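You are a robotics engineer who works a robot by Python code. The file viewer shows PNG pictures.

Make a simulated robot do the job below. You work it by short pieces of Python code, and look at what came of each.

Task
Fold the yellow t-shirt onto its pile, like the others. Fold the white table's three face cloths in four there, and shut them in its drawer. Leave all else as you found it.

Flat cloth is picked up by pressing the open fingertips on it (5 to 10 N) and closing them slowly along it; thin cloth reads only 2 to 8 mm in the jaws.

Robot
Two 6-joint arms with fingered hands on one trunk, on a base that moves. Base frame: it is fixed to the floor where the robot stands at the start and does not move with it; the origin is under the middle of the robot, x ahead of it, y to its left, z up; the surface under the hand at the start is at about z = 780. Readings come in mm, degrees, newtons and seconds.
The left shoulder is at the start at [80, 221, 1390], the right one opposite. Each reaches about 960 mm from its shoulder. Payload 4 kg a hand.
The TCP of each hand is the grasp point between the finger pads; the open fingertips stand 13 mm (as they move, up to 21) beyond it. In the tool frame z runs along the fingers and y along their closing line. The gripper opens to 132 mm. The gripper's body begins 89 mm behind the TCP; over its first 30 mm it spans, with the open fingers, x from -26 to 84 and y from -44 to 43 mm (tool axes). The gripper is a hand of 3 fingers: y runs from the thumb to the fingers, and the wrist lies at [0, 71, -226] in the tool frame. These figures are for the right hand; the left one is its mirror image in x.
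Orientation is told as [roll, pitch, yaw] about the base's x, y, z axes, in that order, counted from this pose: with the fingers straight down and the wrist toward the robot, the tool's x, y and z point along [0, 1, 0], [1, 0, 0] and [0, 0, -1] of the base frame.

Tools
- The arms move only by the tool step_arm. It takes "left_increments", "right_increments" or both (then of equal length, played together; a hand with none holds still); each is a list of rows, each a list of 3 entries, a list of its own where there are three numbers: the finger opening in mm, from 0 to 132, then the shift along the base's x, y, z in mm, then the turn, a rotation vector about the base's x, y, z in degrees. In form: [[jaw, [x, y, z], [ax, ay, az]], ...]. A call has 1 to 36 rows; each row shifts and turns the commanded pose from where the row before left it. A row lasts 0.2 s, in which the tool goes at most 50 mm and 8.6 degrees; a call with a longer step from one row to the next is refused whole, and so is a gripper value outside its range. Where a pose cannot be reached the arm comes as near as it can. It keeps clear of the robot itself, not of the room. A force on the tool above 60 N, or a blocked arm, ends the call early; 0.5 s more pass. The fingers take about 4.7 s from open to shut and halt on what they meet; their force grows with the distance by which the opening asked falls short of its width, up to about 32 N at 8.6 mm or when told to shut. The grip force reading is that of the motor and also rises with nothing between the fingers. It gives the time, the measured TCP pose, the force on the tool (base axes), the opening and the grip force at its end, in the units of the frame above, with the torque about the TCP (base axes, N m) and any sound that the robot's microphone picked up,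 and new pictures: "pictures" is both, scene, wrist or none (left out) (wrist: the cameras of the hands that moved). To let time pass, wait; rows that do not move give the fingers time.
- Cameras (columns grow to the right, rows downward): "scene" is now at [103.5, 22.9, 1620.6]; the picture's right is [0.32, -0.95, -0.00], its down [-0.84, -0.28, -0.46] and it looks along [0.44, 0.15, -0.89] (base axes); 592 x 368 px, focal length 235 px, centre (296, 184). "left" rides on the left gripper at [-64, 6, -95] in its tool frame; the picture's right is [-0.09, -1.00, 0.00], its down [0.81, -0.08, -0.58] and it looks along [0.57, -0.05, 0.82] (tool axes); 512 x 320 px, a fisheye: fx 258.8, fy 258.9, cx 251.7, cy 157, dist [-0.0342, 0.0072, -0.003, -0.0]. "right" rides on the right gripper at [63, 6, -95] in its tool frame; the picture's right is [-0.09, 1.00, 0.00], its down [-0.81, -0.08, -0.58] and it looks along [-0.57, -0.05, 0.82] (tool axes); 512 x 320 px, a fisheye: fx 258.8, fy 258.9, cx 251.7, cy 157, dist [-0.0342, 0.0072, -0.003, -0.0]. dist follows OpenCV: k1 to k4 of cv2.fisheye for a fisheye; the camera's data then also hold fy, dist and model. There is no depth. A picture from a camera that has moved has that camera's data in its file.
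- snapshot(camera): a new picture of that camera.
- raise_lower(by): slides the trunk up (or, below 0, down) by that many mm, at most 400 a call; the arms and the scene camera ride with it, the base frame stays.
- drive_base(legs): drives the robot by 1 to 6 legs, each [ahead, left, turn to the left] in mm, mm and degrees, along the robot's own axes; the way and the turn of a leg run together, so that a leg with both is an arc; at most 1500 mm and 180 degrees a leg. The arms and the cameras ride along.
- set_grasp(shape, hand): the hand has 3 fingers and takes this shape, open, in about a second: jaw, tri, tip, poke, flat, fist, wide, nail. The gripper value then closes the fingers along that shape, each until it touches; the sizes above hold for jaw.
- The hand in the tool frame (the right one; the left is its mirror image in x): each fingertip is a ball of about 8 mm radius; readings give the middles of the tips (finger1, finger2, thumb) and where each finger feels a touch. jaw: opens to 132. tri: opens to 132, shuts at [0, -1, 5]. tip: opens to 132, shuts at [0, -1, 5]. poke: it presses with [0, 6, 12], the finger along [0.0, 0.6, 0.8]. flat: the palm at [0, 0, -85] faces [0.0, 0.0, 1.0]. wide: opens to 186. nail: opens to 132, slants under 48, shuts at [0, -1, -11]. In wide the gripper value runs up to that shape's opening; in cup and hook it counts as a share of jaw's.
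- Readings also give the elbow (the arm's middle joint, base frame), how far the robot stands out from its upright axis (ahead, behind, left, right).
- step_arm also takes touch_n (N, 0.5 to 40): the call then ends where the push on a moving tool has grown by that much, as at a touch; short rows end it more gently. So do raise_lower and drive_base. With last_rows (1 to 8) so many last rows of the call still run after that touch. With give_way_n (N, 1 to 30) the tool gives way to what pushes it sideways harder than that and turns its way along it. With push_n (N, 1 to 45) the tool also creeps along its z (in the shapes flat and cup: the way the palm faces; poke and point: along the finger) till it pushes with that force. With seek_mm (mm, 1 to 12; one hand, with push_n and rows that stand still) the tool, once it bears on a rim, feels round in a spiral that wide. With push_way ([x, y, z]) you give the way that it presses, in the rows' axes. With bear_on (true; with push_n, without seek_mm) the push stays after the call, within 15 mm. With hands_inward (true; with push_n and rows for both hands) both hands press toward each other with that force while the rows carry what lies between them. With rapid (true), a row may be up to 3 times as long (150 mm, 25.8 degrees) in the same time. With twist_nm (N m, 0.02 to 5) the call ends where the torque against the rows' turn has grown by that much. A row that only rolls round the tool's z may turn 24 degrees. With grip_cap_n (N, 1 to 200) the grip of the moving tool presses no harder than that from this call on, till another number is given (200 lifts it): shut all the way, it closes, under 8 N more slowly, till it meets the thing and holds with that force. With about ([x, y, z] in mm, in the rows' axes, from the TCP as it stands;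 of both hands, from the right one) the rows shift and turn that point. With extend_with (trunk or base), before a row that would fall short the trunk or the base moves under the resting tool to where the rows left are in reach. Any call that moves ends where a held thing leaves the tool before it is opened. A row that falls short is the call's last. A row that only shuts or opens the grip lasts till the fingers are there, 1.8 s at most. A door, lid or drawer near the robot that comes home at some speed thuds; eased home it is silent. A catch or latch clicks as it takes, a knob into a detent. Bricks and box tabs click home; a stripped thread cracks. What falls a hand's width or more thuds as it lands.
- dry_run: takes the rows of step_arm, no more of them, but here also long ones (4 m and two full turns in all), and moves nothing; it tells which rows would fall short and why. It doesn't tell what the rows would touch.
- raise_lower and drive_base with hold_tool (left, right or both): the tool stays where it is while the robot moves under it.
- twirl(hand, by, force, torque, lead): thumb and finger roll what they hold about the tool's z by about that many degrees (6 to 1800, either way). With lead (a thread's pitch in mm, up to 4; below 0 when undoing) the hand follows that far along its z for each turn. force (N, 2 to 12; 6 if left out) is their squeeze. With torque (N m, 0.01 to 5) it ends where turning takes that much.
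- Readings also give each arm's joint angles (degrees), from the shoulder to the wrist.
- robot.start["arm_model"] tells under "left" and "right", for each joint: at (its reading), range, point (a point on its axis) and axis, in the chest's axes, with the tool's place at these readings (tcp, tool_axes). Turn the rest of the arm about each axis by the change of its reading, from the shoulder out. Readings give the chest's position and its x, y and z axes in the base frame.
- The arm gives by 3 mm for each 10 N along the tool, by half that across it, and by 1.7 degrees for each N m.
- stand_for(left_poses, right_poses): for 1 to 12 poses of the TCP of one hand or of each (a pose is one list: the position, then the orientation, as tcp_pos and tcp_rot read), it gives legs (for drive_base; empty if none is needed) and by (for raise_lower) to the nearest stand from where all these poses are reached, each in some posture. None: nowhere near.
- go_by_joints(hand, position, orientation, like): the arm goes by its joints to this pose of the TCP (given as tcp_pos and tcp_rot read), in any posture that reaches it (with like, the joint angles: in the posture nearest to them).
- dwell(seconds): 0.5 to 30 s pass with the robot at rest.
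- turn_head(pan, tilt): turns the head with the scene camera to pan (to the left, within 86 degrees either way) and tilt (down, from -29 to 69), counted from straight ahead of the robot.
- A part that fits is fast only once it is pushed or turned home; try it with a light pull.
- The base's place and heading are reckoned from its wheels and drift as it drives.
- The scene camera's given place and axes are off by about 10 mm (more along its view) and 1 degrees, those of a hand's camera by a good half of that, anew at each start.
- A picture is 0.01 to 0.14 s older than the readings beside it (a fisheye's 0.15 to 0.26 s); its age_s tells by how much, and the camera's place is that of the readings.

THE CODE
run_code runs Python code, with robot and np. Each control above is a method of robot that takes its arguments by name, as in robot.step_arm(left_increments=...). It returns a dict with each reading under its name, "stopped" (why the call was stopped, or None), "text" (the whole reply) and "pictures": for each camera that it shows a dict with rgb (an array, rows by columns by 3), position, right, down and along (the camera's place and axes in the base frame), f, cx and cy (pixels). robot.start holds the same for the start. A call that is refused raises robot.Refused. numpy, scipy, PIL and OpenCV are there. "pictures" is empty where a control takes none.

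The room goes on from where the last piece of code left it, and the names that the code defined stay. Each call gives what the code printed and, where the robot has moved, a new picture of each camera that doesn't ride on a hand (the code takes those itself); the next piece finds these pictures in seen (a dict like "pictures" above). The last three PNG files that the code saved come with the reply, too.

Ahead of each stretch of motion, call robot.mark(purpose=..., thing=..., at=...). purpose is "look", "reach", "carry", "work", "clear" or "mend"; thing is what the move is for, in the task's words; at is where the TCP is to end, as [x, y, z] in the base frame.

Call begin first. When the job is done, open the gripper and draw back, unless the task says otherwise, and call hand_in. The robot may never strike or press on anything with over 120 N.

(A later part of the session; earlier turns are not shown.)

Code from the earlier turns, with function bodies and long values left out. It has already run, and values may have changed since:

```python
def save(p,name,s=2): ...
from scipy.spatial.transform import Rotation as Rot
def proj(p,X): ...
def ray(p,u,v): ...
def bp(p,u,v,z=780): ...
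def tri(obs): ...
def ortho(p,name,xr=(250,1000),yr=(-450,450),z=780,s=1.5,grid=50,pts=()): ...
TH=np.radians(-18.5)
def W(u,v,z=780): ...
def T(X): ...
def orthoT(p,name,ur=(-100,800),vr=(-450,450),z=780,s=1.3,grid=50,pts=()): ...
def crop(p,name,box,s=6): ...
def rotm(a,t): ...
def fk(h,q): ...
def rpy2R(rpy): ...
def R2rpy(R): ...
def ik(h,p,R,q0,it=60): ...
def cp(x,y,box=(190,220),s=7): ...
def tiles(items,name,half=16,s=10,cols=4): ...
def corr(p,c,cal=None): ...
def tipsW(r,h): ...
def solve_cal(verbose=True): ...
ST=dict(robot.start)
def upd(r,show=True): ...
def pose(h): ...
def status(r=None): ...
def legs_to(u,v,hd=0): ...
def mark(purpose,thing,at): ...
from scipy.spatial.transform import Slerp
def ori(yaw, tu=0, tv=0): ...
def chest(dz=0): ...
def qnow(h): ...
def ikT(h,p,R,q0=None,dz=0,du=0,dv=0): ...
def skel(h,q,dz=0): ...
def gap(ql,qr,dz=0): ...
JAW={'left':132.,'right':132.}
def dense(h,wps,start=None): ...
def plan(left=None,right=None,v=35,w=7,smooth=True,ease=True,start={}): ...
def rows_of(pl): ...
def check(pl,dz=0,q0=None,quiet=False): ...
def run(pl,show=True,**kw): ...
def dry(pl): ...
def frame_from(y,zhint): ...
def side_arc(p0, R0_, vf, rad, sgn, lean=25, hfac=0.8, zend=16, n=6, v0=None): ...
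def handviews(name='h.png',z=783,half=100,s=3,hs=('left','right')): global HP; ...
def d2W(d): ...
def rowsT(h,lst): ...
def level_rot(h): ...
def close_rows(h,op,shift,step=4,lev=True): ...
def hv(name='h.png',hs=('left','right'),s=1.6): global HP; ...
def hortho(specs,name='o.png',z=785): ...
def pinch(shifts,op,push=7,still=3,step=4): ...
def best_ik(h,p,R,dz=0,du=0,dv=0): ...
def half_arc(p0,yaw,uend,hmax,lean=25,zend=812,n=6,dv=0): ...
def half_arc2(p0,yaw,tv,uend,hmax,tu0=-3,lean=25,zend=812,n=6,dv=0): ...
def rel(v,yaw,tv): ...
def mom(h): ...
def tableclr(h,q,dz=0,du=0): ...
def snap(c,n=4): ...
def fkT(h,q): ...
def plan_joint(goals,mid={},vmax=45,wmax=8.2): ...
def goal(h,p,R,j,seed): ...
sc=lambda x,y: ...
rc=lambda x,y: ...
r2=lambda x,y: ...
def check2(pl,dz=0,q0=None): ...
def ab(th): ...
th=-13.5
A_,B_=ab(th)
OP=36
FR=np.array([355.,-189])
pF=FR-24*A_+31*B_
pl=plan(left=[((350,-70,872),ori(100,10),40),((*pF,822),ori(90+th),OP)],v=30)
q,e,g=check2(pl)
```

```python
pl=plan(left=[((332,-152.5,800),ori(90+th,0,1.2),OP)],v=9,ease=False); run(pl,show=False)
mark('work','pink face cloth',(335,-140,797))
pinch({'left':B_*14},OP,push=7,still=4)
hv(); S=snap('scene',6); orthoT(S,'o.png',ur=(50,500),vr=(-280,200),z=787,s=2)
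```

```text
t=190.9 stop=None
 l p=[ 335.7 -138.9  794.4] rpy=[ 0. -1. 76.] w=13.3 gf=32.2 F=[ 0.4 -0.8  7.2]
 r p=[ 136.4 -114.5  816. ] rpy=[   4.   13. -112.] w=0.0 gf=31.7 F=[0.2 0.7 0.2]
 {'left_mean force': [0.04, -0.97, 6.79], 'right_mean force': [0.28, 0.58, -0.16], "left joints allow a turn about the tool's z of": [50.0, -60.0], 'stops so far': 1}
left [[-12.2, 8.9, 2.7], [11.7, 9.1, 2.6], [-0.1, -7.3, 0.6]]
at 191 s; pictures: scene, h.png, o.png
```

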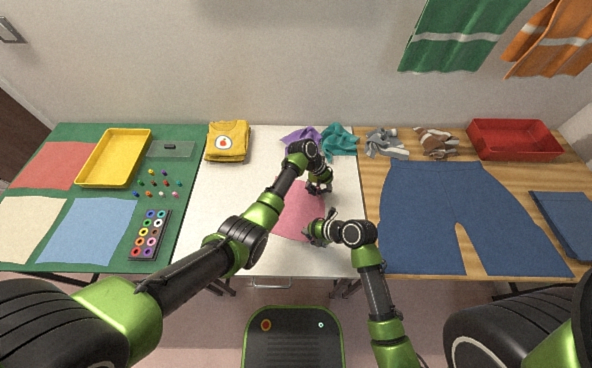

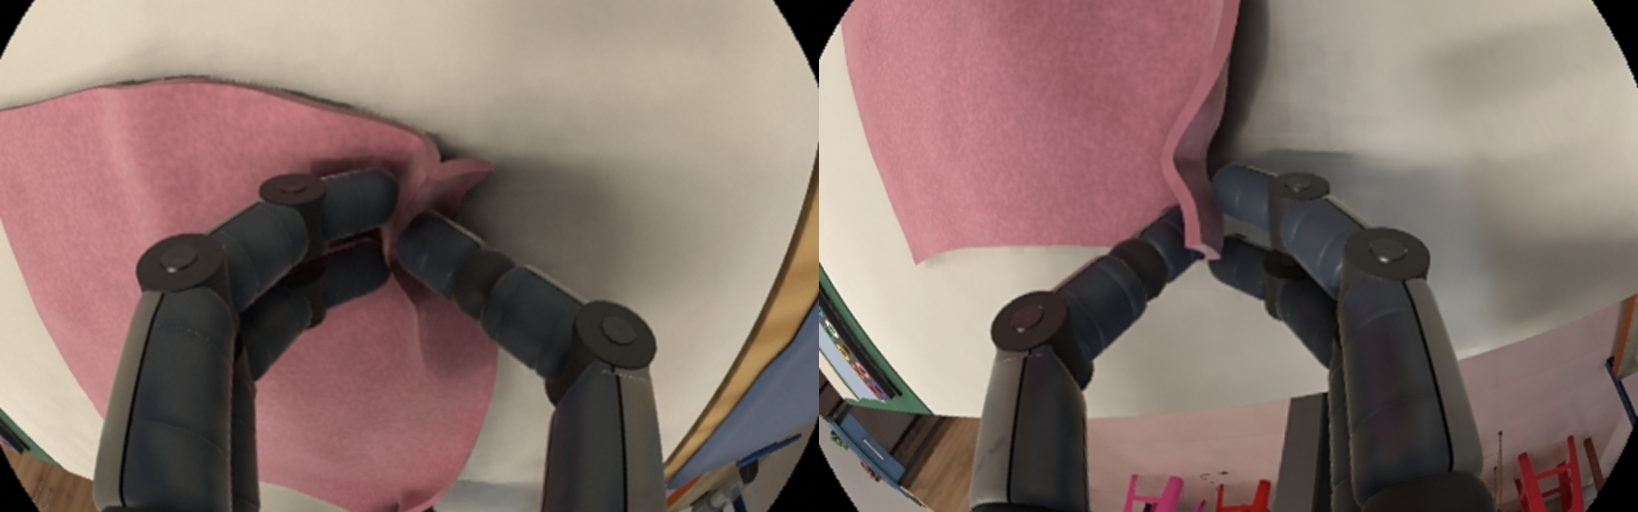

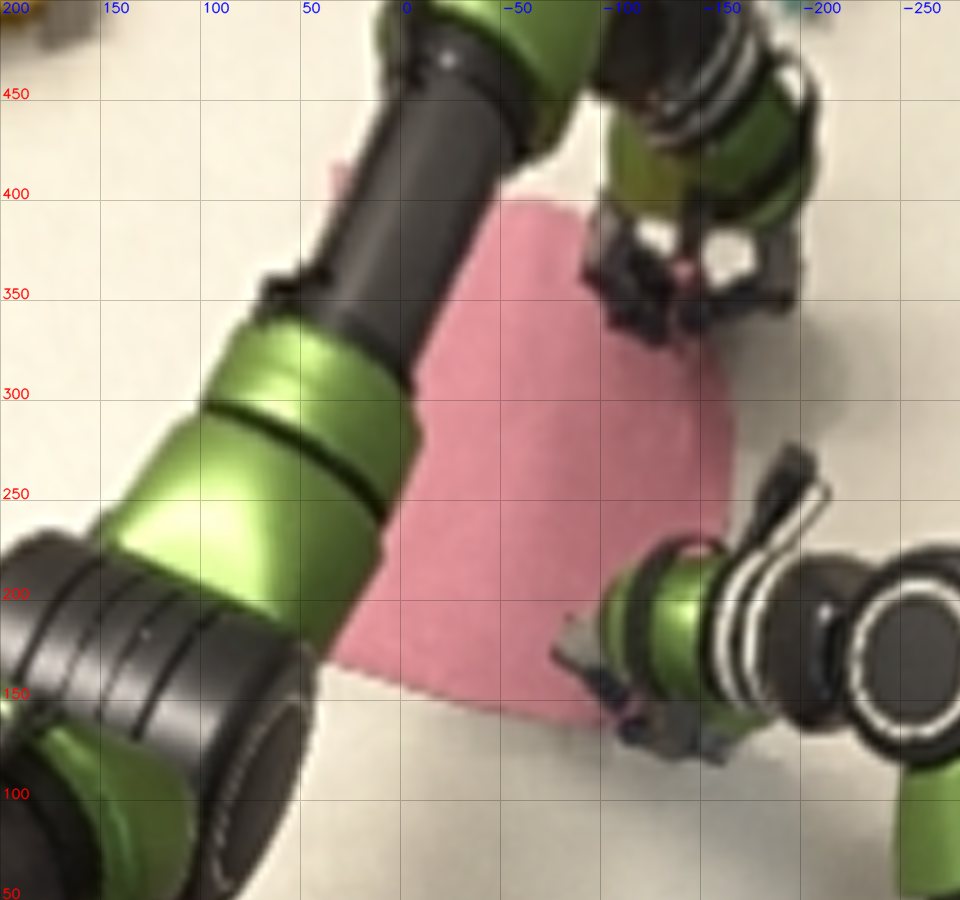

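```python
def lean_R(yaw,dirv,ang,extra_tu=0):
    # vertical hand at yaw, tips swung by ang toward horizontal direction dirv
    ax=np.cross([0,0,-1.],np.r_[dirv,0]); return Rot.from_rotvec(np.radians([0,-extra_tu,0])).as_matrix()@Rot.from_rotvec(ax*np.radians(ang)).as_matrix()@rpy2R([0,0,yaw])
def fold_arc(h,pend,yaw,dirv,hmax,lean=22,tu_mid=15,n=6,tu_end=0):
    p0,R_0=pose(h); pend=np.array(pend,float); Re=lean_R(yaw,-np.array(dirv),lean,tu_end); sl=Slerp([0,1],Rot.from_matrix([R_0,Re])); w=[]
    for k in range(1,n+1):
        ph=np.pi*k/n; s=(1-np.cos(ph))/2
        R=Rot.from_rotvec(np.radians([0,-tu_mid*np.sin(ph),0])).as_matrix()@sl(s).as_matrix()
        w.append((p0+(pend-p0)*s+[0,0,hmax*np.sin(ph)],R,None))
    return w
th=-15; A_,B_=ab(th)
wl=fold_arc('left',(381,8,815),90+th,B_,68,tu_mid=10); wr=fold_arc('right',(188,82,813),-90+th,B_,72,tu_mid=20,tu_end=5)
pl=plan(left=wl,right=wr,v=16,w=5); q,e,g=check2(pl)
mark('work','pink face cloth',wr[-1][0])
if e<2 and g>10:
    run(pl); handviews(s=3.5,z=787)
```

```text
rows 19 {'left': {'err': np.float64(0.3), 'margin': 16, 'dq': 6, 'q': [-2.0, 39.0, 43.0, 60.0, -98.0, 77.0]}, 'right': {'err': np.float64(0.2), 'margin': 17, 'dq': 6, 'q': [-46.0, 20.0, 82.0, 5.0, -83.0, 152.0]}} gap -62 umax 477
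  table clearance 92
at 191 s; pictures: none, as the robot has not moved
```

```python
for ll,lr,tur,yr in ((25,0,5,-105),(25,-10,5,-105),(25,-10,15,-105),(30,-15,10,-115),(25,-5,20,-115)):
    wl=fold_arc('left',(381,8,815),90+th,B_,68,lean=ll,tu_mid=10,tu_end=5); wr=fold_arc('right',(188,82,813),yr,B_,72,lean=lr,tu_mid=15,tu_end=tur)
    pl=plan(left=wl,right=wr,v=16,w=5); print(ll,lr,tur,yr); q,e,g=check(pl)
```

```text
25 0 5 -105
rows 19 {'left': {'err': np.float64(0.2), 'margin': 16, 'dq': 6, 'q': [-2.0, 36.0, 48.0, 62.0, -98.0, 74.0]}, 'right': {'err': np.float64(0.1), 'margin': 17, 'dq': 4, 'q': [-41.0, 8.0, 97.0, 19.0, -68.0, 144.0]}} gap -1 umax 470
25 -10 5 -105
rows 19 {'left': {'err': np.float64(0.2), 'margin': 16, 'dq': 6, 'q': [-2.0, 36.0, 48.0, 62.0, -98.0, 74.0]}, 'right': {'err': np.float64(0.1), 'margin': 17, 'dq': 4, 'q': [-38.0, 3.0, 100.0, 29.0, -60.0, 137.0]}} gap 22 umax 470
25 -10 15 -105
rows 19 {'left': {'err': np.float64(0.2), 'margin': 16, 'dq': 6, 'q': [-2.0, 36.0, 48.0, 62.0, -98.0, 74.0]}, 'right': {'err': np.float64(0.3), 'margin': 17, 'dq': 4, 'q': [-41.0, -1.0, 103.0, 24.0, -51.0, 134.0]}} gap 24 umax 470
30 -15 10 -115
rows 19 {'left': {'err': np.float64(0.0), 'margin': 15, 'dq': 7, 'q': [-0.0, 38.0, 41.0, 66.0, -99.0, 70.0]}, 'right': {'err': np.float64(0.3), 'margin': 17, 'dq': 3, 'q': [-39.0, -2.0, 103.0, 25.0, -47.0, 143.0]}} gap 36 umax 473
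25 -5 20 -115
rows 19 {'left': {'err': np.float64(0.2), 'margin': 16, 'dq': 6, 'q': [-2.0, 36.0, 48.0, 62.0, -98.0, 74.0]}, 'right': {'err': np.float64(0.3), 'margin': 17, 'dq': 5, 'q': [-46.0, -2.0, 103.0, 5.0, -46.0, 153.0]}} gap 20 umax 470
at 191 s; pictures: none, as the robot has not moved
```

```python
wl=fold_arc('left',(381,8,815),90+th,B_,68,lean=25,tu_mid=10,tu_end=5); wr=fold_arc('right',(188,82,813),-105,B_,72,lean=-10,tu_mid=15,tu_end=5)
pl=plan(left=wl,right=wr,v=16,w=5); q,e,g=check2(pl)
if e<2 and g>10:
    run(pl); handviews(s=3.5,z=787); S=snap('scene',6); orthoT(S,'o.png',ur=(50,500),vr=(-200,280),z=790,s=2)
```

```text
rows 19 {'left': {'err': np.float64(0.2), 'margin': 16, 'dq': 6, 'q': [-2.0, 36.0, 48.0, 62.0, -98.0, 74.0]}, 'right': {'err': np.float64(0.1), 'margin': 17, 'dq': 4, 'q': [-38.0, 3.0, 100.0, 29.0, -60.0, 137.0]}} gap 22 umax 470
  table clearance 92
t=196.0 stop=None
 l p=[380.5   8.8 811.5] rpy=[-5. 24. 73.] w=12.9 gf=32.0 F=[0.4 2.2 0.3]
 r p=[188.5  82.9 812.8] rpy=[   5.   11. -104.] w=0.0 gf=31.7 F=[ 1.1 -0.1  0.2]
 {"left joints allow a turn about the tool's z of": [90.0, -90.0], "right joints allow a turn about the tool's z of": [20.0, -90.0], 'stops so far': 1}
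at 196 s; pictures: scene, h.png, o.png
```

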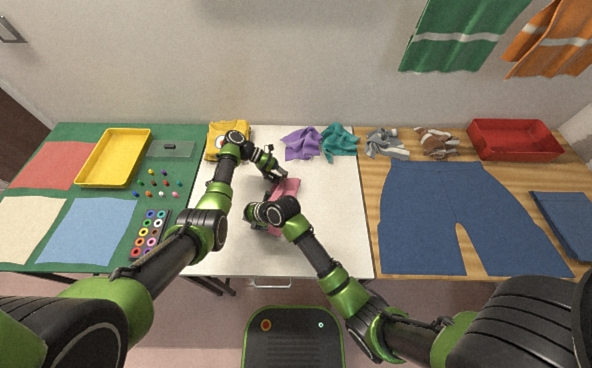

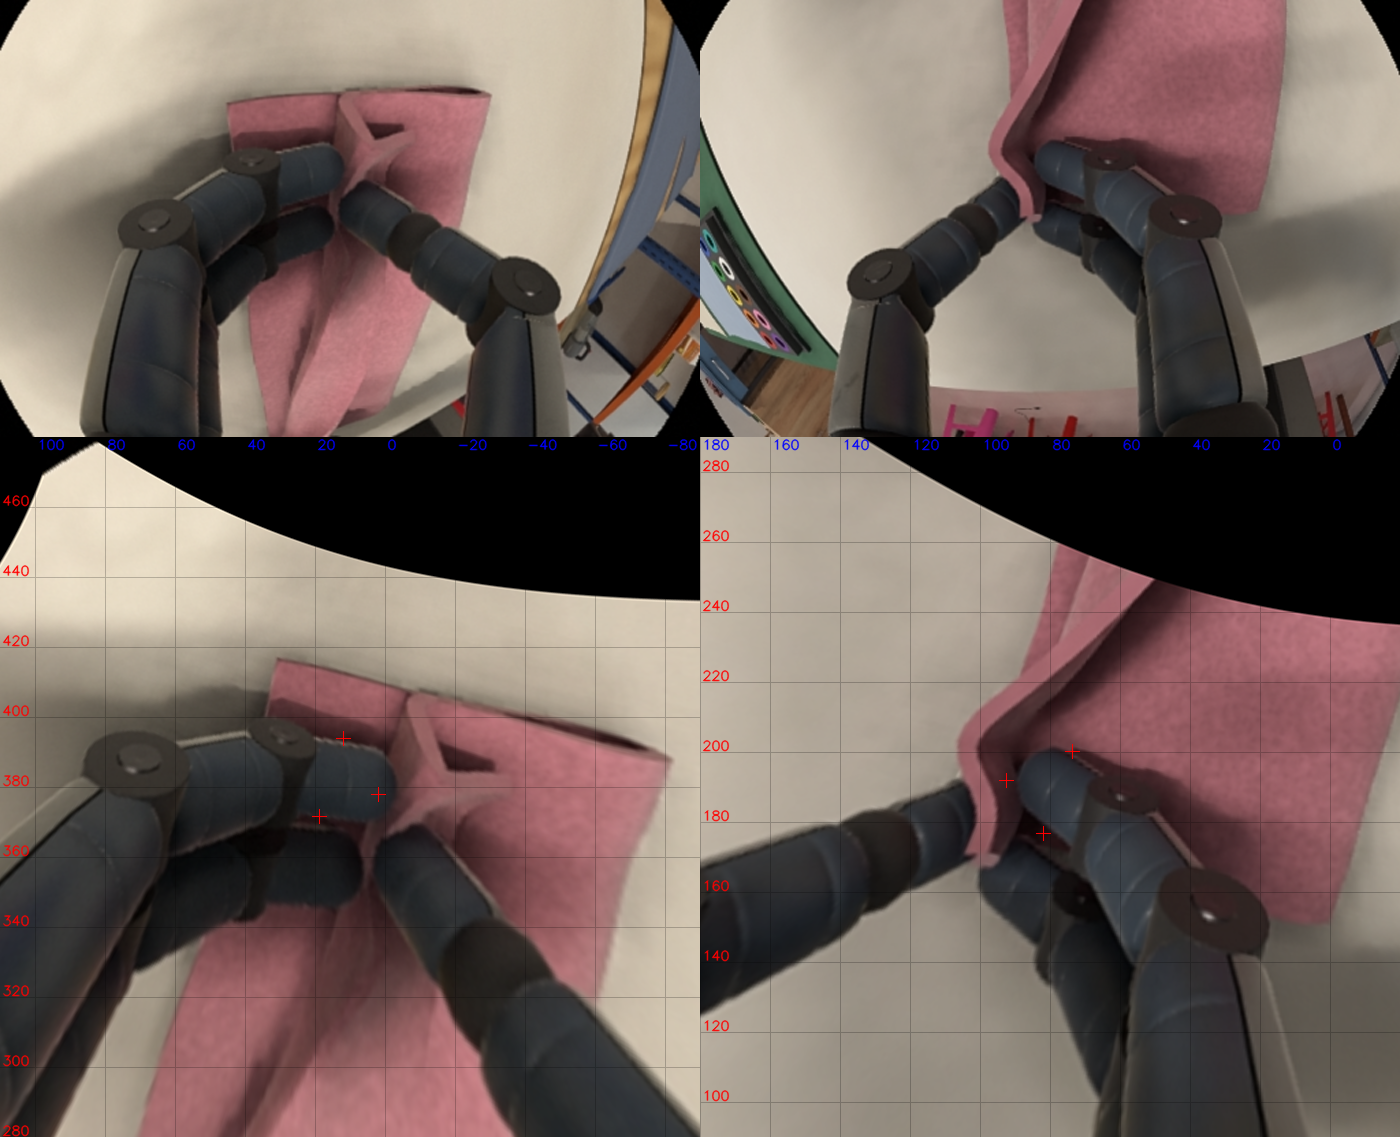

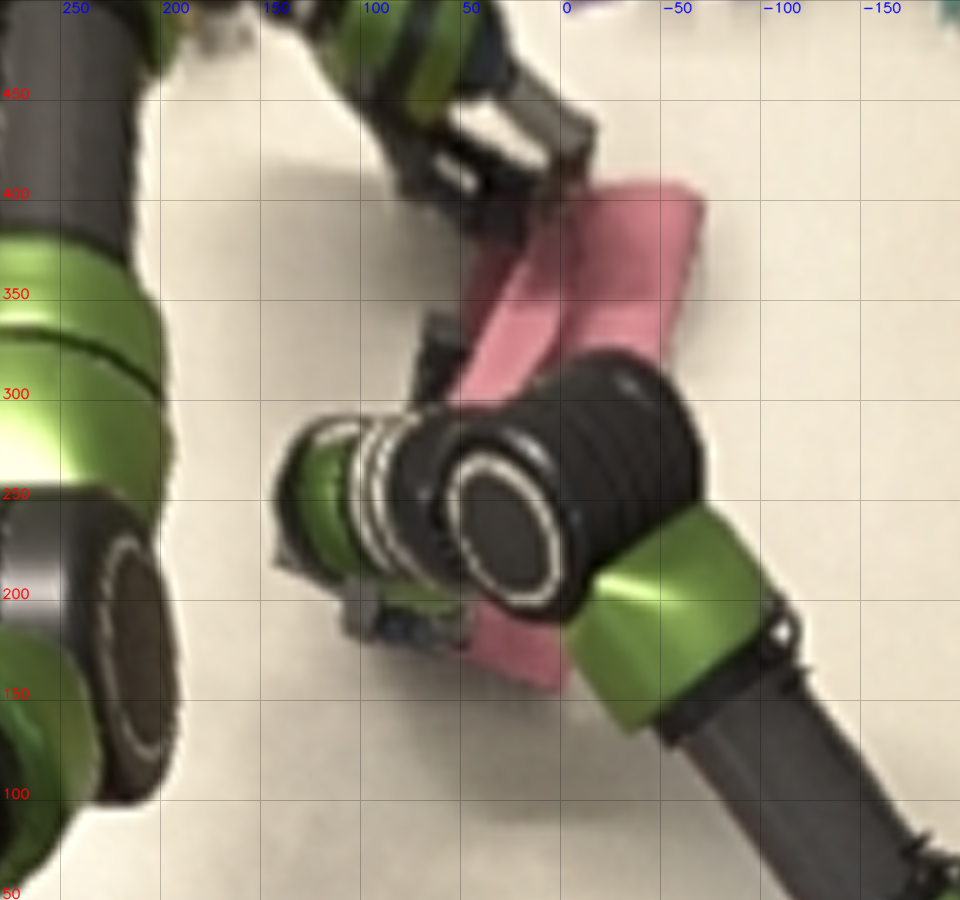

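```python
a,Ra=pose('left'); b,Rb=pose('right'); B3=np.r_[B_,0]
mark('clear','pink face cloth',(200,110,870))
pl=plan(left=[(a-5*B3+[0,0,-2],None,0),(a+4*B3+[0,0,2],None,32),(a+32*B3+[0,0,10],None,36),(a+45*B3+[0,0,55],ori(90,10,-10),40)],
        right=[(b-8*B3+[0,0,-5],None,0),(b+2*B3+[0,0,-1],None,28),(b+14*B3+[0,0,14],None,36),(b-10*B3+[-15,0,60],ori(-108,14,12),40)],v=12,w=5)
q,e,g=check2(pl)
if e<2 and g>10:
    run(pl); handviews(s=3.5,z=791); S=snap('scene',6); orthoT(S,'o.png',ur=(50,500),vr=(-200,280),z=790,s=2)
```

```text
rows 16 {'left': {'err': np.float64(0.2), 'margin': 15, 'dq': 7, 'q': [-2.0, 25.0, 80.0, 50.0, -91.0, 95.0]}, 'right': {'err': np.float64(0.3), 'margin': 28, 'dq': 3, 'q': [-40.0, -2.0, 114.0, 22.0, -60.0, 144.0]}} gap 21 umax 478
  table clearance 89
t=200.2 stop=None
 l p=[391.4  51.7 866.5] rpy=[-10.  10.  89.] w=39.2 gf=0.0 F=[ 0.7  1.3 -0.3]
 r p=[170.7  72.7 872. ] rpy=[  10.   16. -106.] w=38.8 gf=0.1 F=[ 0.3  0.9 -0.6]
 {"left joints allow a turn about the tool's z of": [40.0, -70.0], "right joints allow a turn about the tool's z of": [20.0, -80.0], 'stops so far': 1}
at 200 s; pictures: scene, h.png, o.png
```

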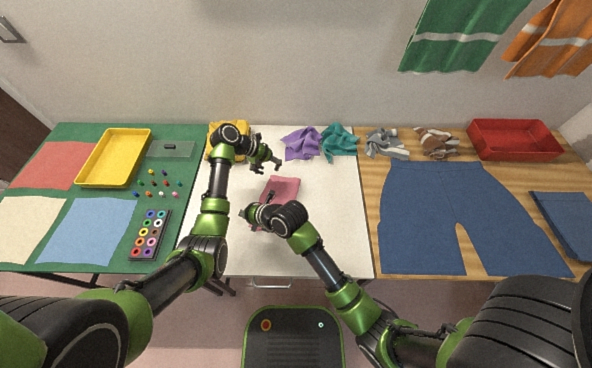

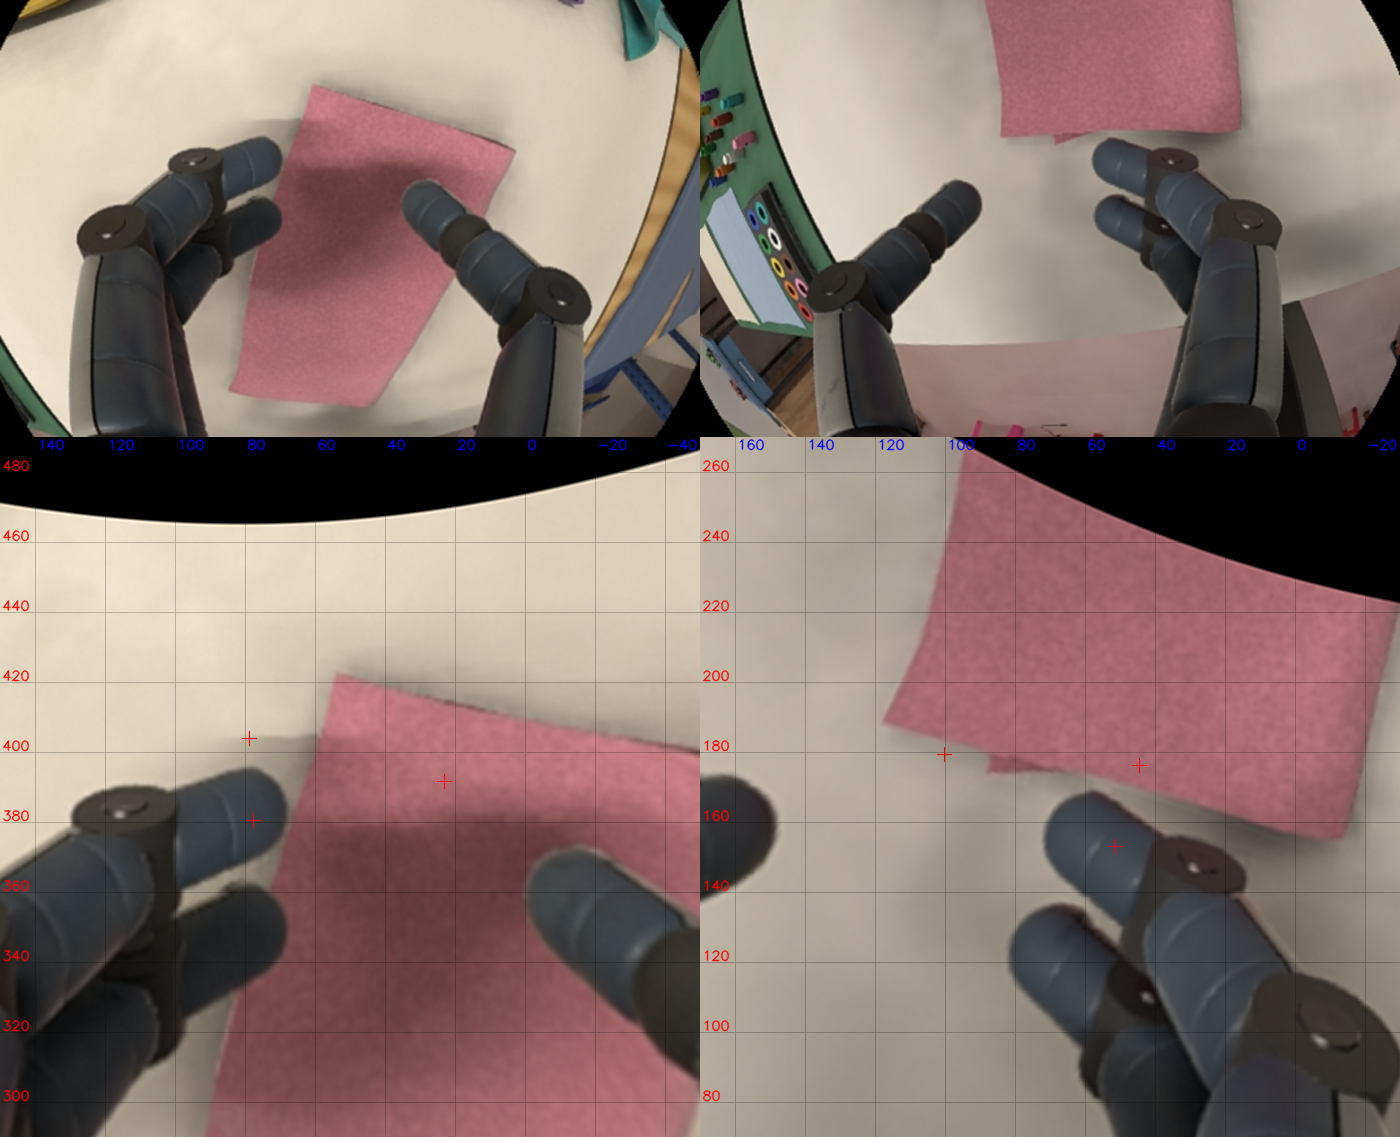

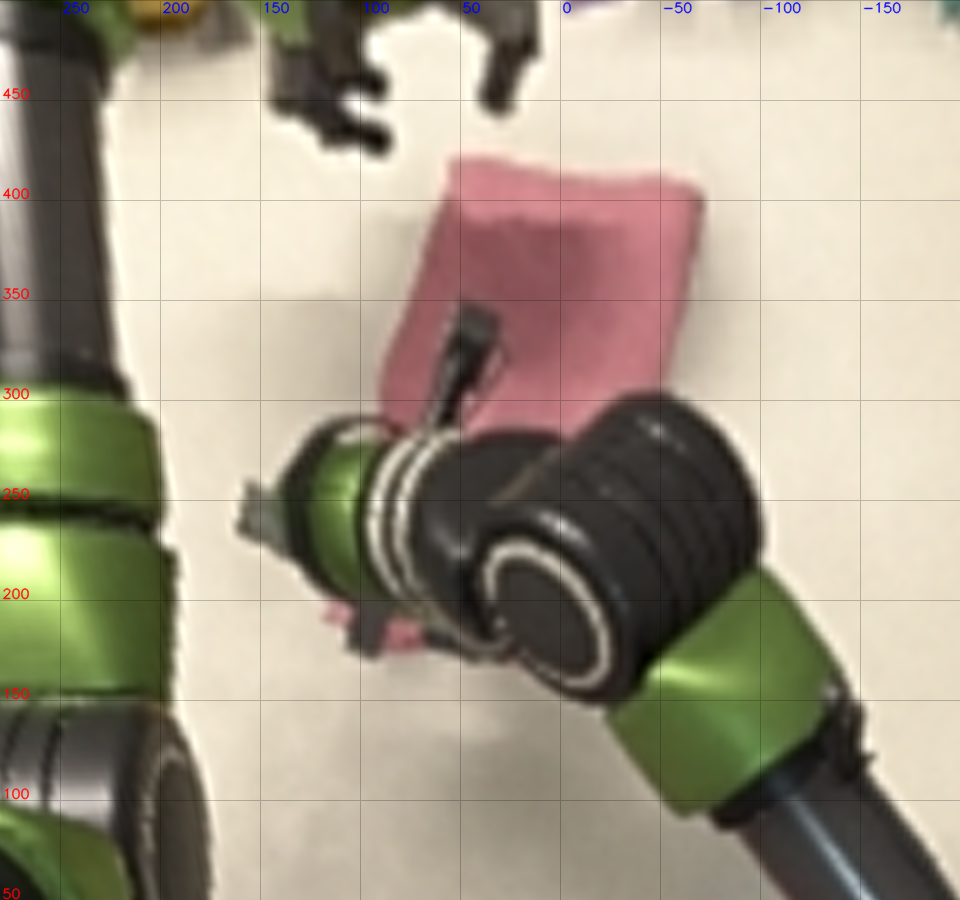

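```python
Em=np.array([303.,89.]); OP=36; pM=Em-31*B_
mark('mend','pink face cloth',(*pM,800))
pl=plan(left=[((335,62,855),ori(80,5,-3),38),((*pM,824),ori(90+th),OP)],right=[((190,-60,885),ori(-118,20,5),40),((260,-210,885),ori(-130,18),40)],v=35)
q,e,g=check2(pl)
if e<2 and g>10:
    run(pl); handviews(s=3.5,z=789); S=snap('scene',6); orthoT(S,'o.png',ur=(50,500),vr=(-200,280),z=790,s=2)
```

```text
rows 11 {'left': {'err': np.float64(0.2), 'margin': 8, 'dq': 3, 'q': [-6.0, 18.0, 86.0, 41.0, -107.0, 91.0]}, 'right': {'err': np.float64(0.2), 'margin': 20, 'dq': 5, 'q': [-0.0, -7.0, 122.0, 30.0, -71.0, 128.0]}} gap 31 umax 456
  table clearance 115
t=202.9 stop=None
 l p=[294.9  59.3 824.3] rpy=[ 0. -0. 75.] w=36.0 gf=0.1 F=[1.3 1.2 0.3]
 r p=[ 260.2 -210.3  886.1] rpy=[  14.   11. -129.] w=38.8 gf=0.0 F=[-0.4  1.1 -0.6]
 {"left joints allow a turn about the tool's z of": [10.0, -80.0], "right joints allow a turn about the tool's z of": [30.0, -60.0], 'stops so far': 1}
at 203 s; pictures: scene, h.png, o.png
```

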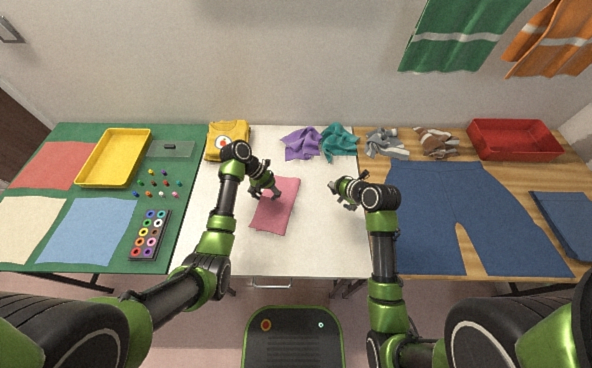

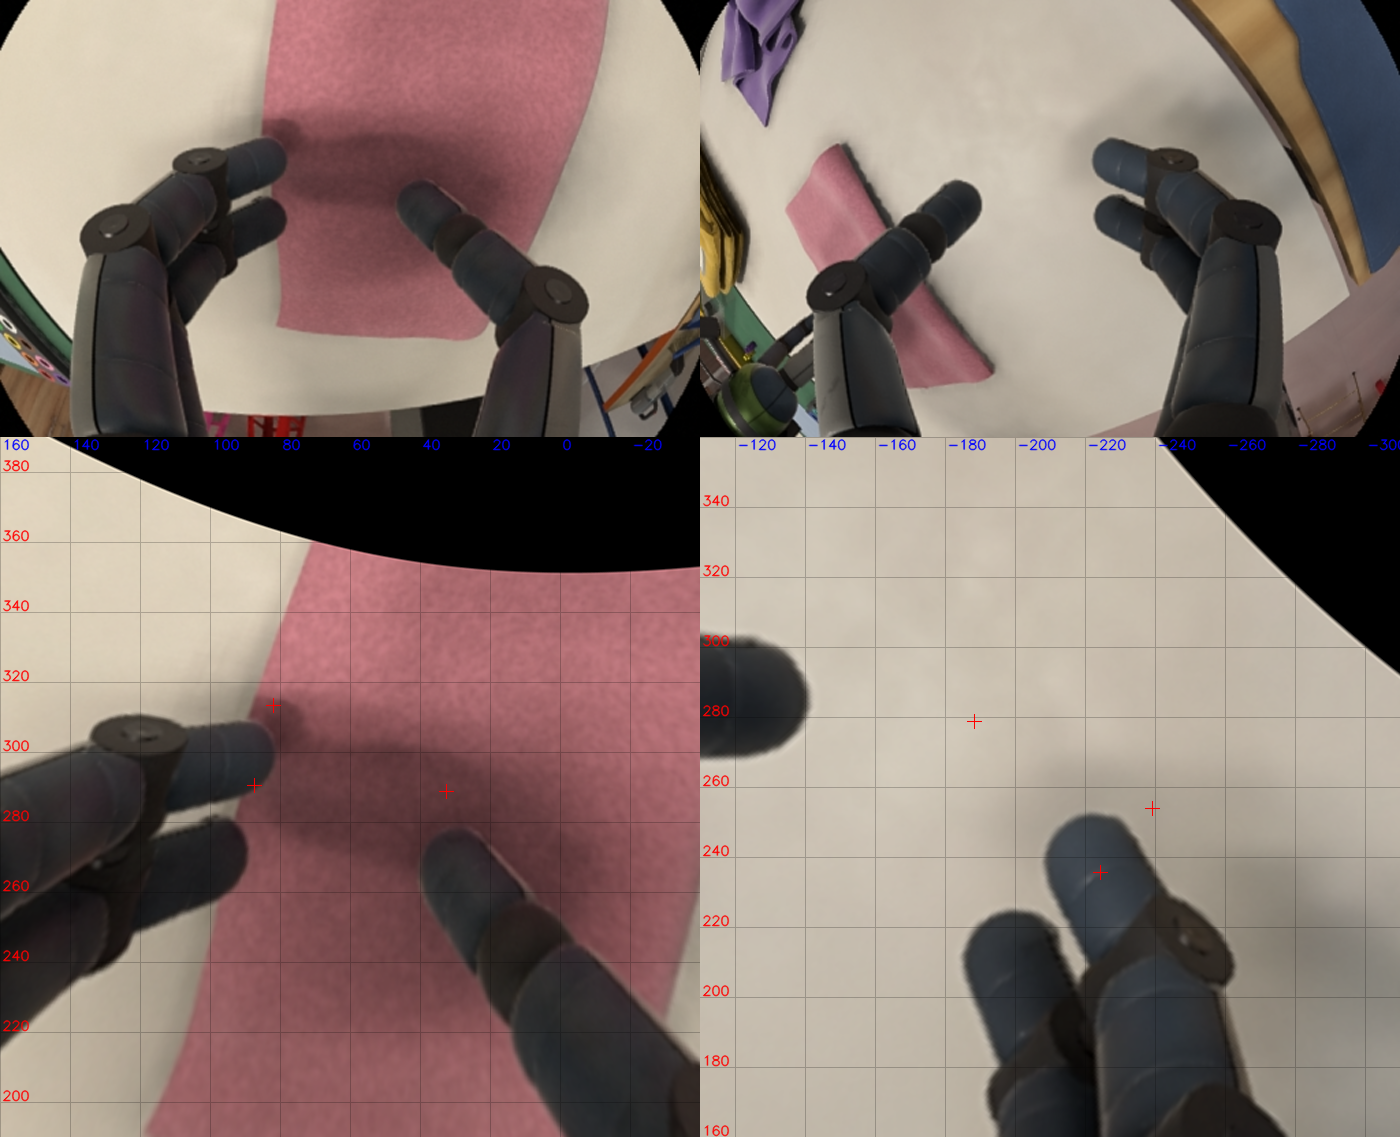

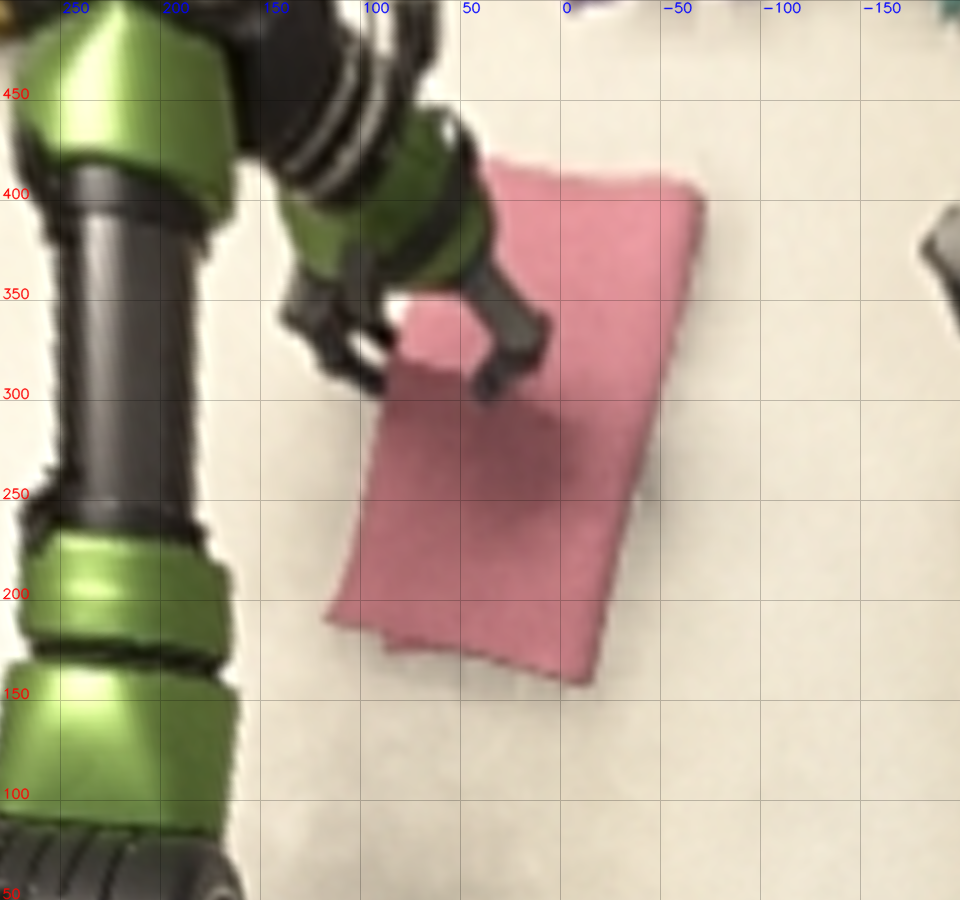

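```python
pl=plan(left=[((295,58,801),ori(90+th),OP)],v=9,ease=False); run(pl,show=False)
pinch({'left':-B_*19},OP,push=6,still=4)
a,_=pose('left')
pl=plan(left=[(a-12*B3+[0,0,35],ori(90+th,8,-3)),(a-55*B3+[0,0,66],ori(90+th+3,14,-6))],v=14); q,e,g=check2(pl)
if e<2 and g>10:
    run(pl); handviews(s=3.5,z=786); S=snap('scene',6); orthoT(S,'o.png',ur=(50,500),vr=(-200,280),z=786,s=2)
```

```text
t=207.6 stop=None
 l p=[291.2  40.4 795.1] rpy=[-0. -0. 75.] w=11.9 gf=32.1 F=[1.8 2.9 6.4]
 r p=[ 259.7 -210.2  885.5] rpy=[  14.   11. -129.] w=38.8 gf=0.1 F=[ 0.2  0.9 -0.8]
 {'left_mean force': [2.46, 2.15, 5.93], 'right_mean force': [0.23, 1.01, -0.63], "left joints allow a turn about the tool's z of": [20.0, -80.0], 'stops so far': 1}
left [[-11.7, 8.4, 3.0], [12.2, 7.8, 2.1], [0.1, -4.6, -1.4]]
rows 9 {'left': {'err': np.float64(0.3), 'margin': 13, 'dq': 4, 'q': [-13.0, 8.0, 103.0, 43.0, -94.0, 95.0]}} gap 127 umax 375
  table clearance 91
t=210.4 stop=None
 l p=[276.4 -13.4 859.1] rpy=[-15.   3.  78.] w=11.2 gf=31.9 F=[ 0.5  1.3 -0.2]
 r p=[ 259.9 -210.3  885.5] rpy=[  14.   11. -129.] w=38.8 gf=0.0 F=[-0.3  1.1 -0.7]
 {"left joints allow a turn about the tool's z of": [30.0, -70.0], 'stops so far': 1}
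at 210 s; pictures: scene, h.png, o.png
```

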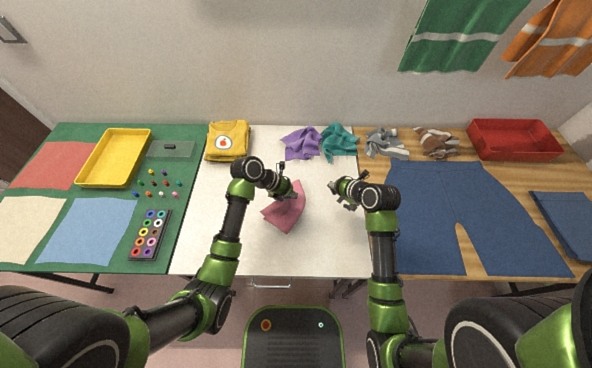

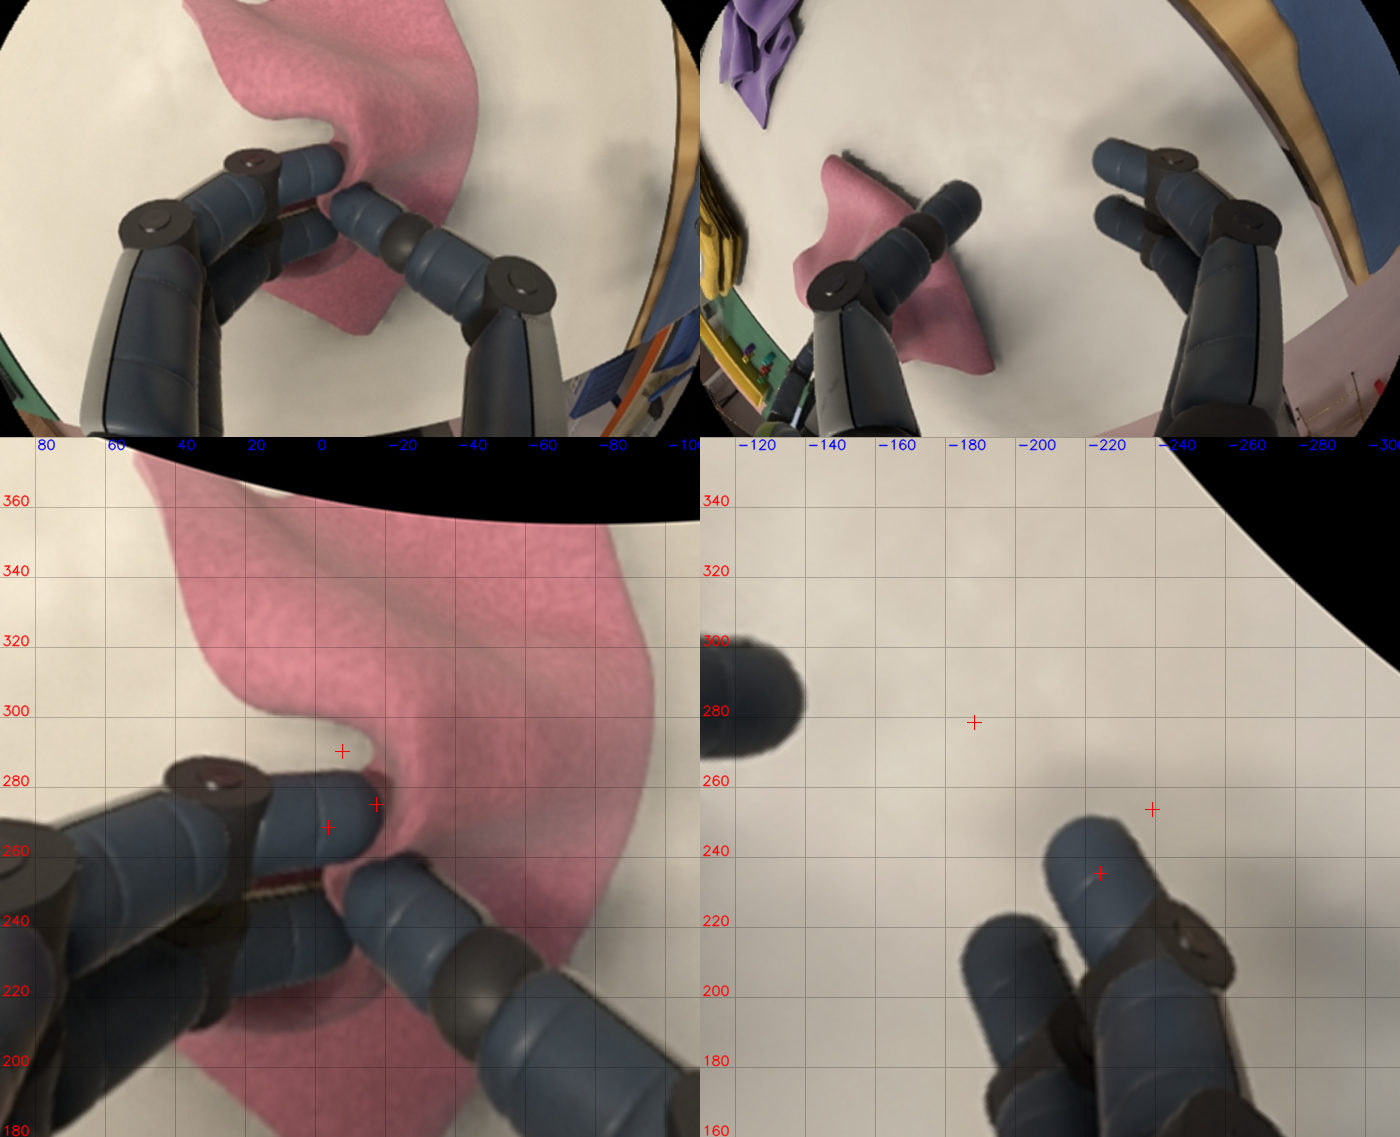

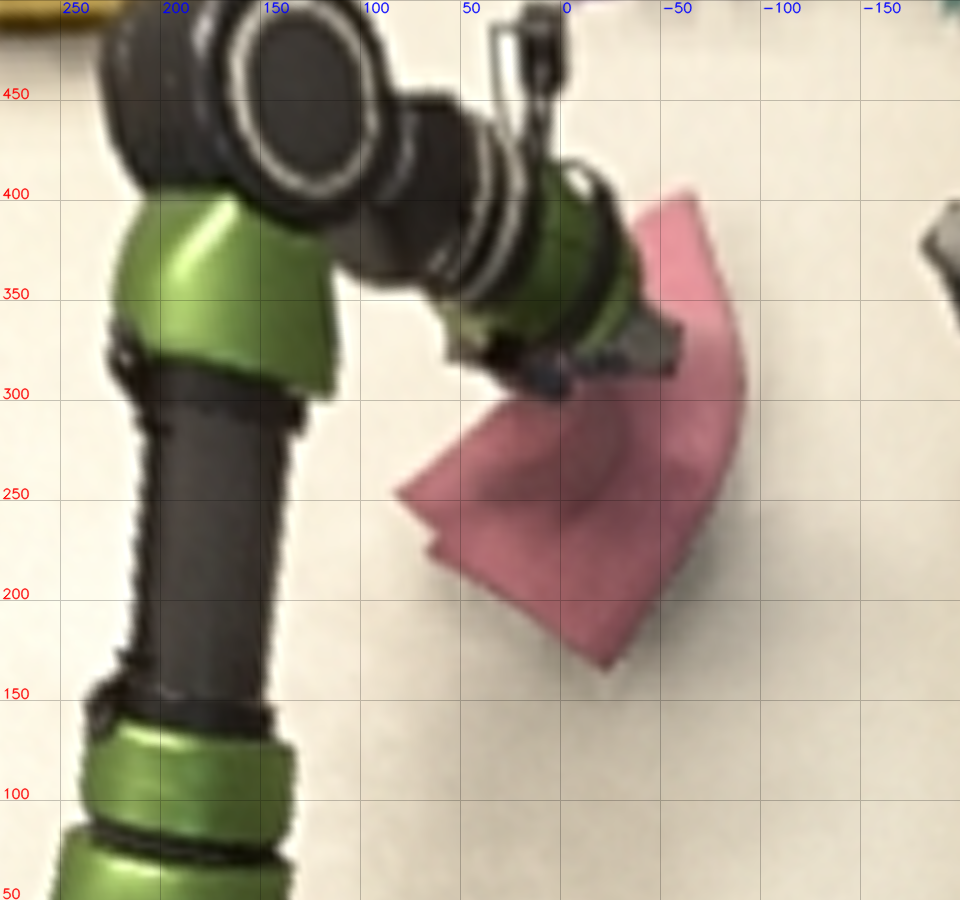

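```python
a,_=pose('left')
pl=plan(left=[(a+45*B3+[0,0,-22],ori(90+th,6,-3),0),(a+78*B3+[0,0,-50],ori(90+th),0),(a+88*B3+[0,0,-46],ori(90+th),30),(a+105*B3+[0,0,-10],ori(105,6),40),(a+125*B3+[0,0,-5],ori(150,4),40)],v=16,w=8); q,e,g=check2(pl)
if e<2 and g>10:
    run(pl); handviews(s=3.5,z=786); S=snap('scene',6); orthoT(S,'o.png',ur=(50,500),vr=(-200,280),z=788,s=2)
```

```text
rows 23 {'left': {'err': np.float64(0.2), 'margin': 9, 'dq': 8, 'q': [-5.0, 6.0, 106.0, 17.0, -72.0, 154.0]}} gap 132 umax 385
  table clearance 101
t=215.4 stop=None
 l p=[308.5 108.1 854.3] rpy=[ -2.   4. 150.] w=38.5 gf=0.1 F=[-0.4 -0.3  0.4]
 r p=[ 259.9 -210.2  885.4] rpy=[  14.   11. -129.] w=38.8 gf=0.0 F=[-0.3  1.1 -0.8]
 {"left joints allow a turn about the tool's z of": [80.0, -10.0], 'stops so far': 1}
at 215 s; pictures: scene, h.png, o.png
```

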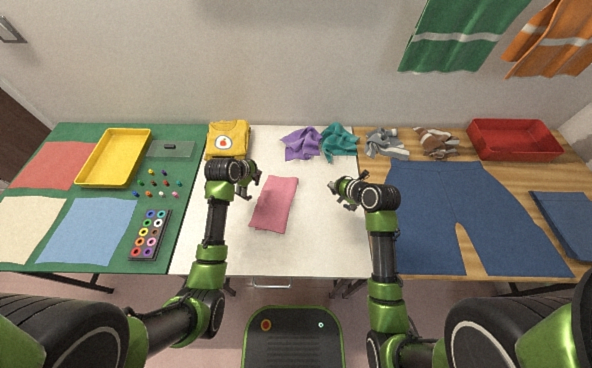

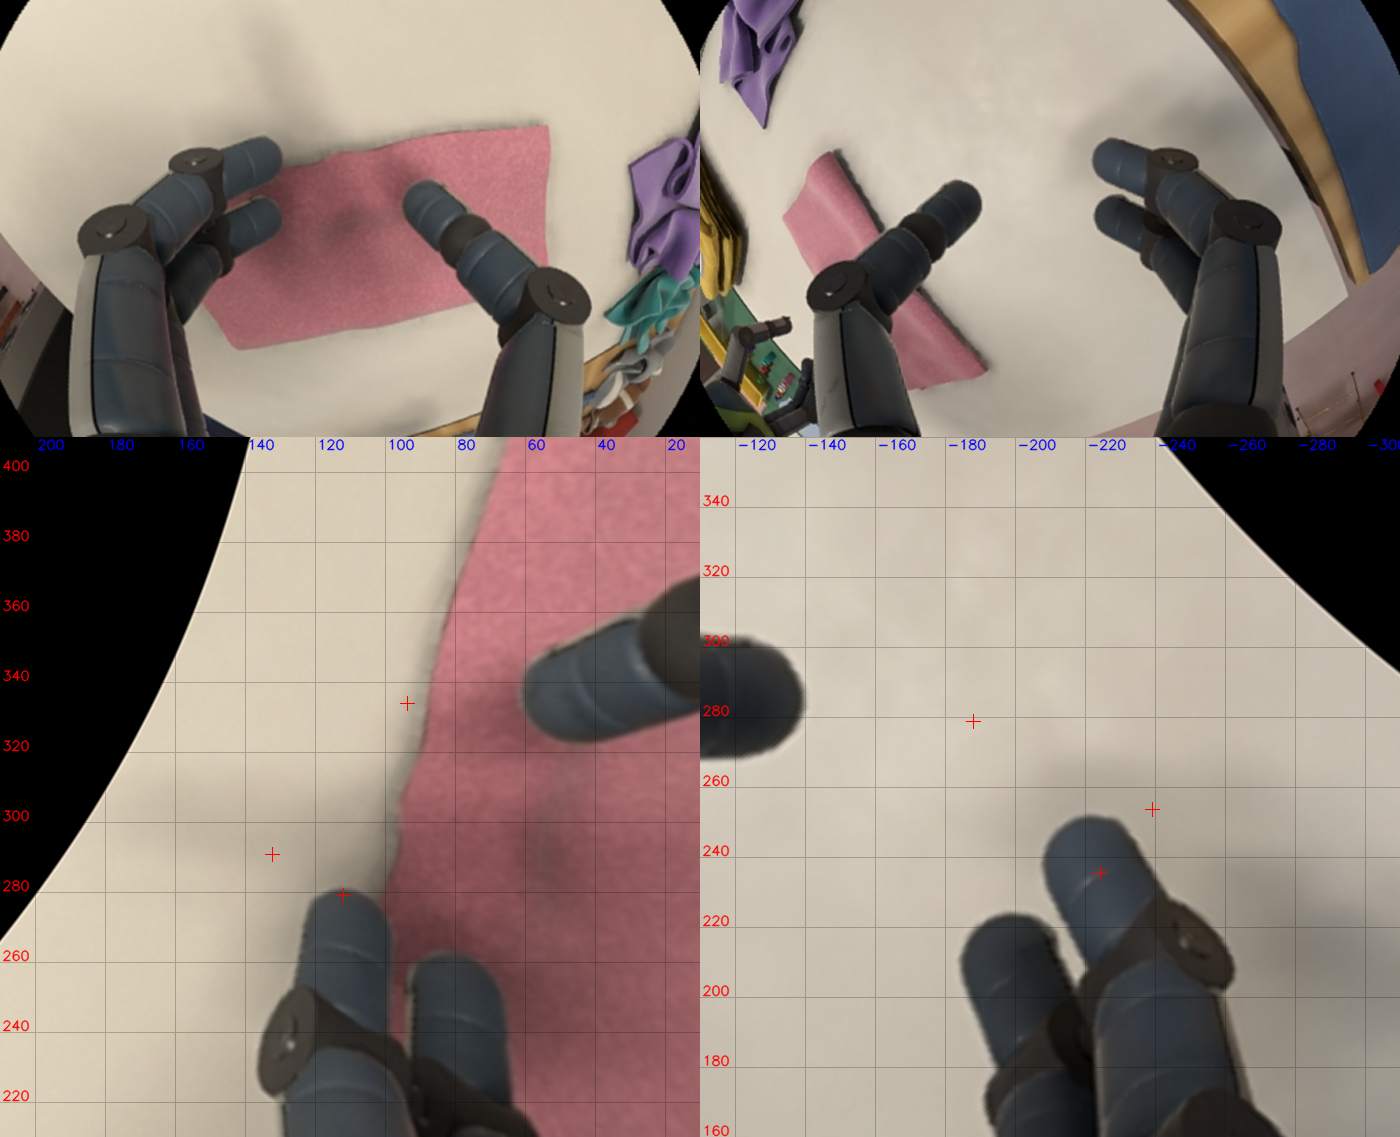

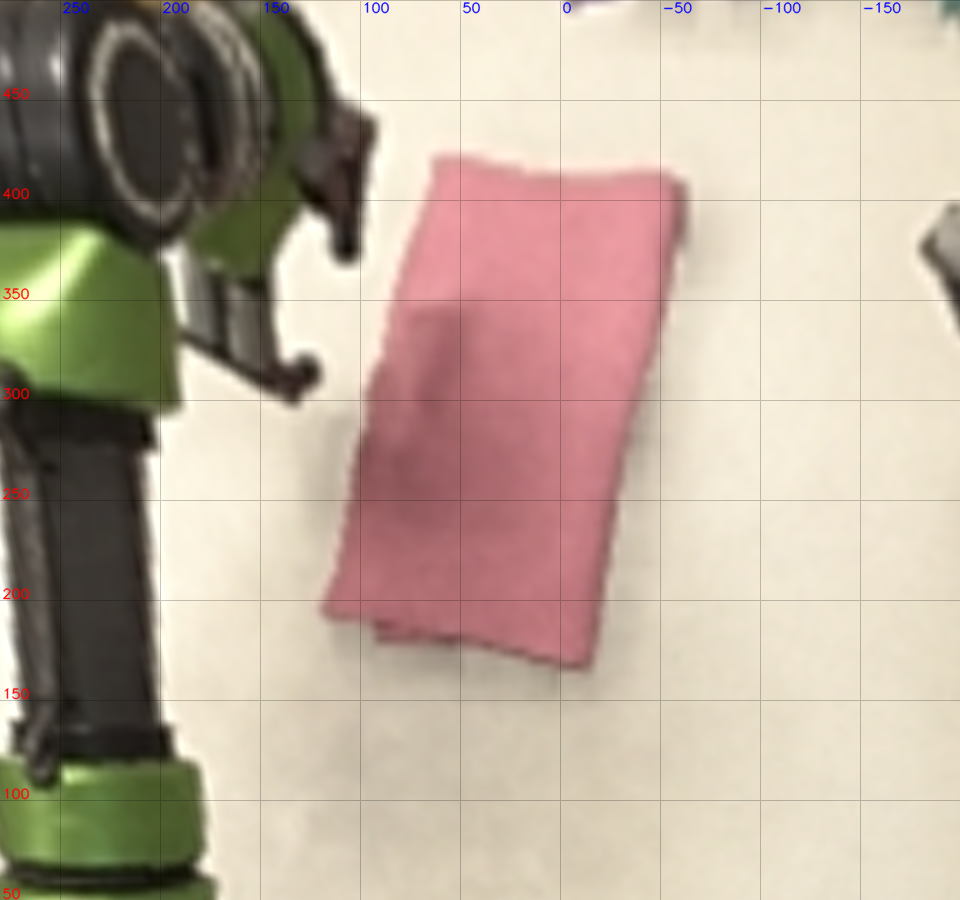

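```python
OP=32; pM=np.array([300.,94.5])-9*B_
pl=plan(left=[((*pM,825),ori(159,0,0),34),((*pM,800),ori(160,-1,0),OP)],v=14); q,e,g=check2(pl)
if e<2:
    run(pl,show=False); print([T(x).round() for x in tipsW(ST,'left')]); handviews('h1.png',s=3.5,z=786,hs=('left',))
```

```text
rows 7 {'left': {'err': np.float64(0.3), 'margin': 4, 'dq': 4, 'q': [-9.0, 6.0, 98.0, 8.0, -66.0, 168.0]}} gap 215 umax 349
  table clearance 91
[array([279., 105., 795.]), array([270.,  82., 795.]), array([321.,  77., 796.])]
at 217 s; pictures: scene, h1.png
```

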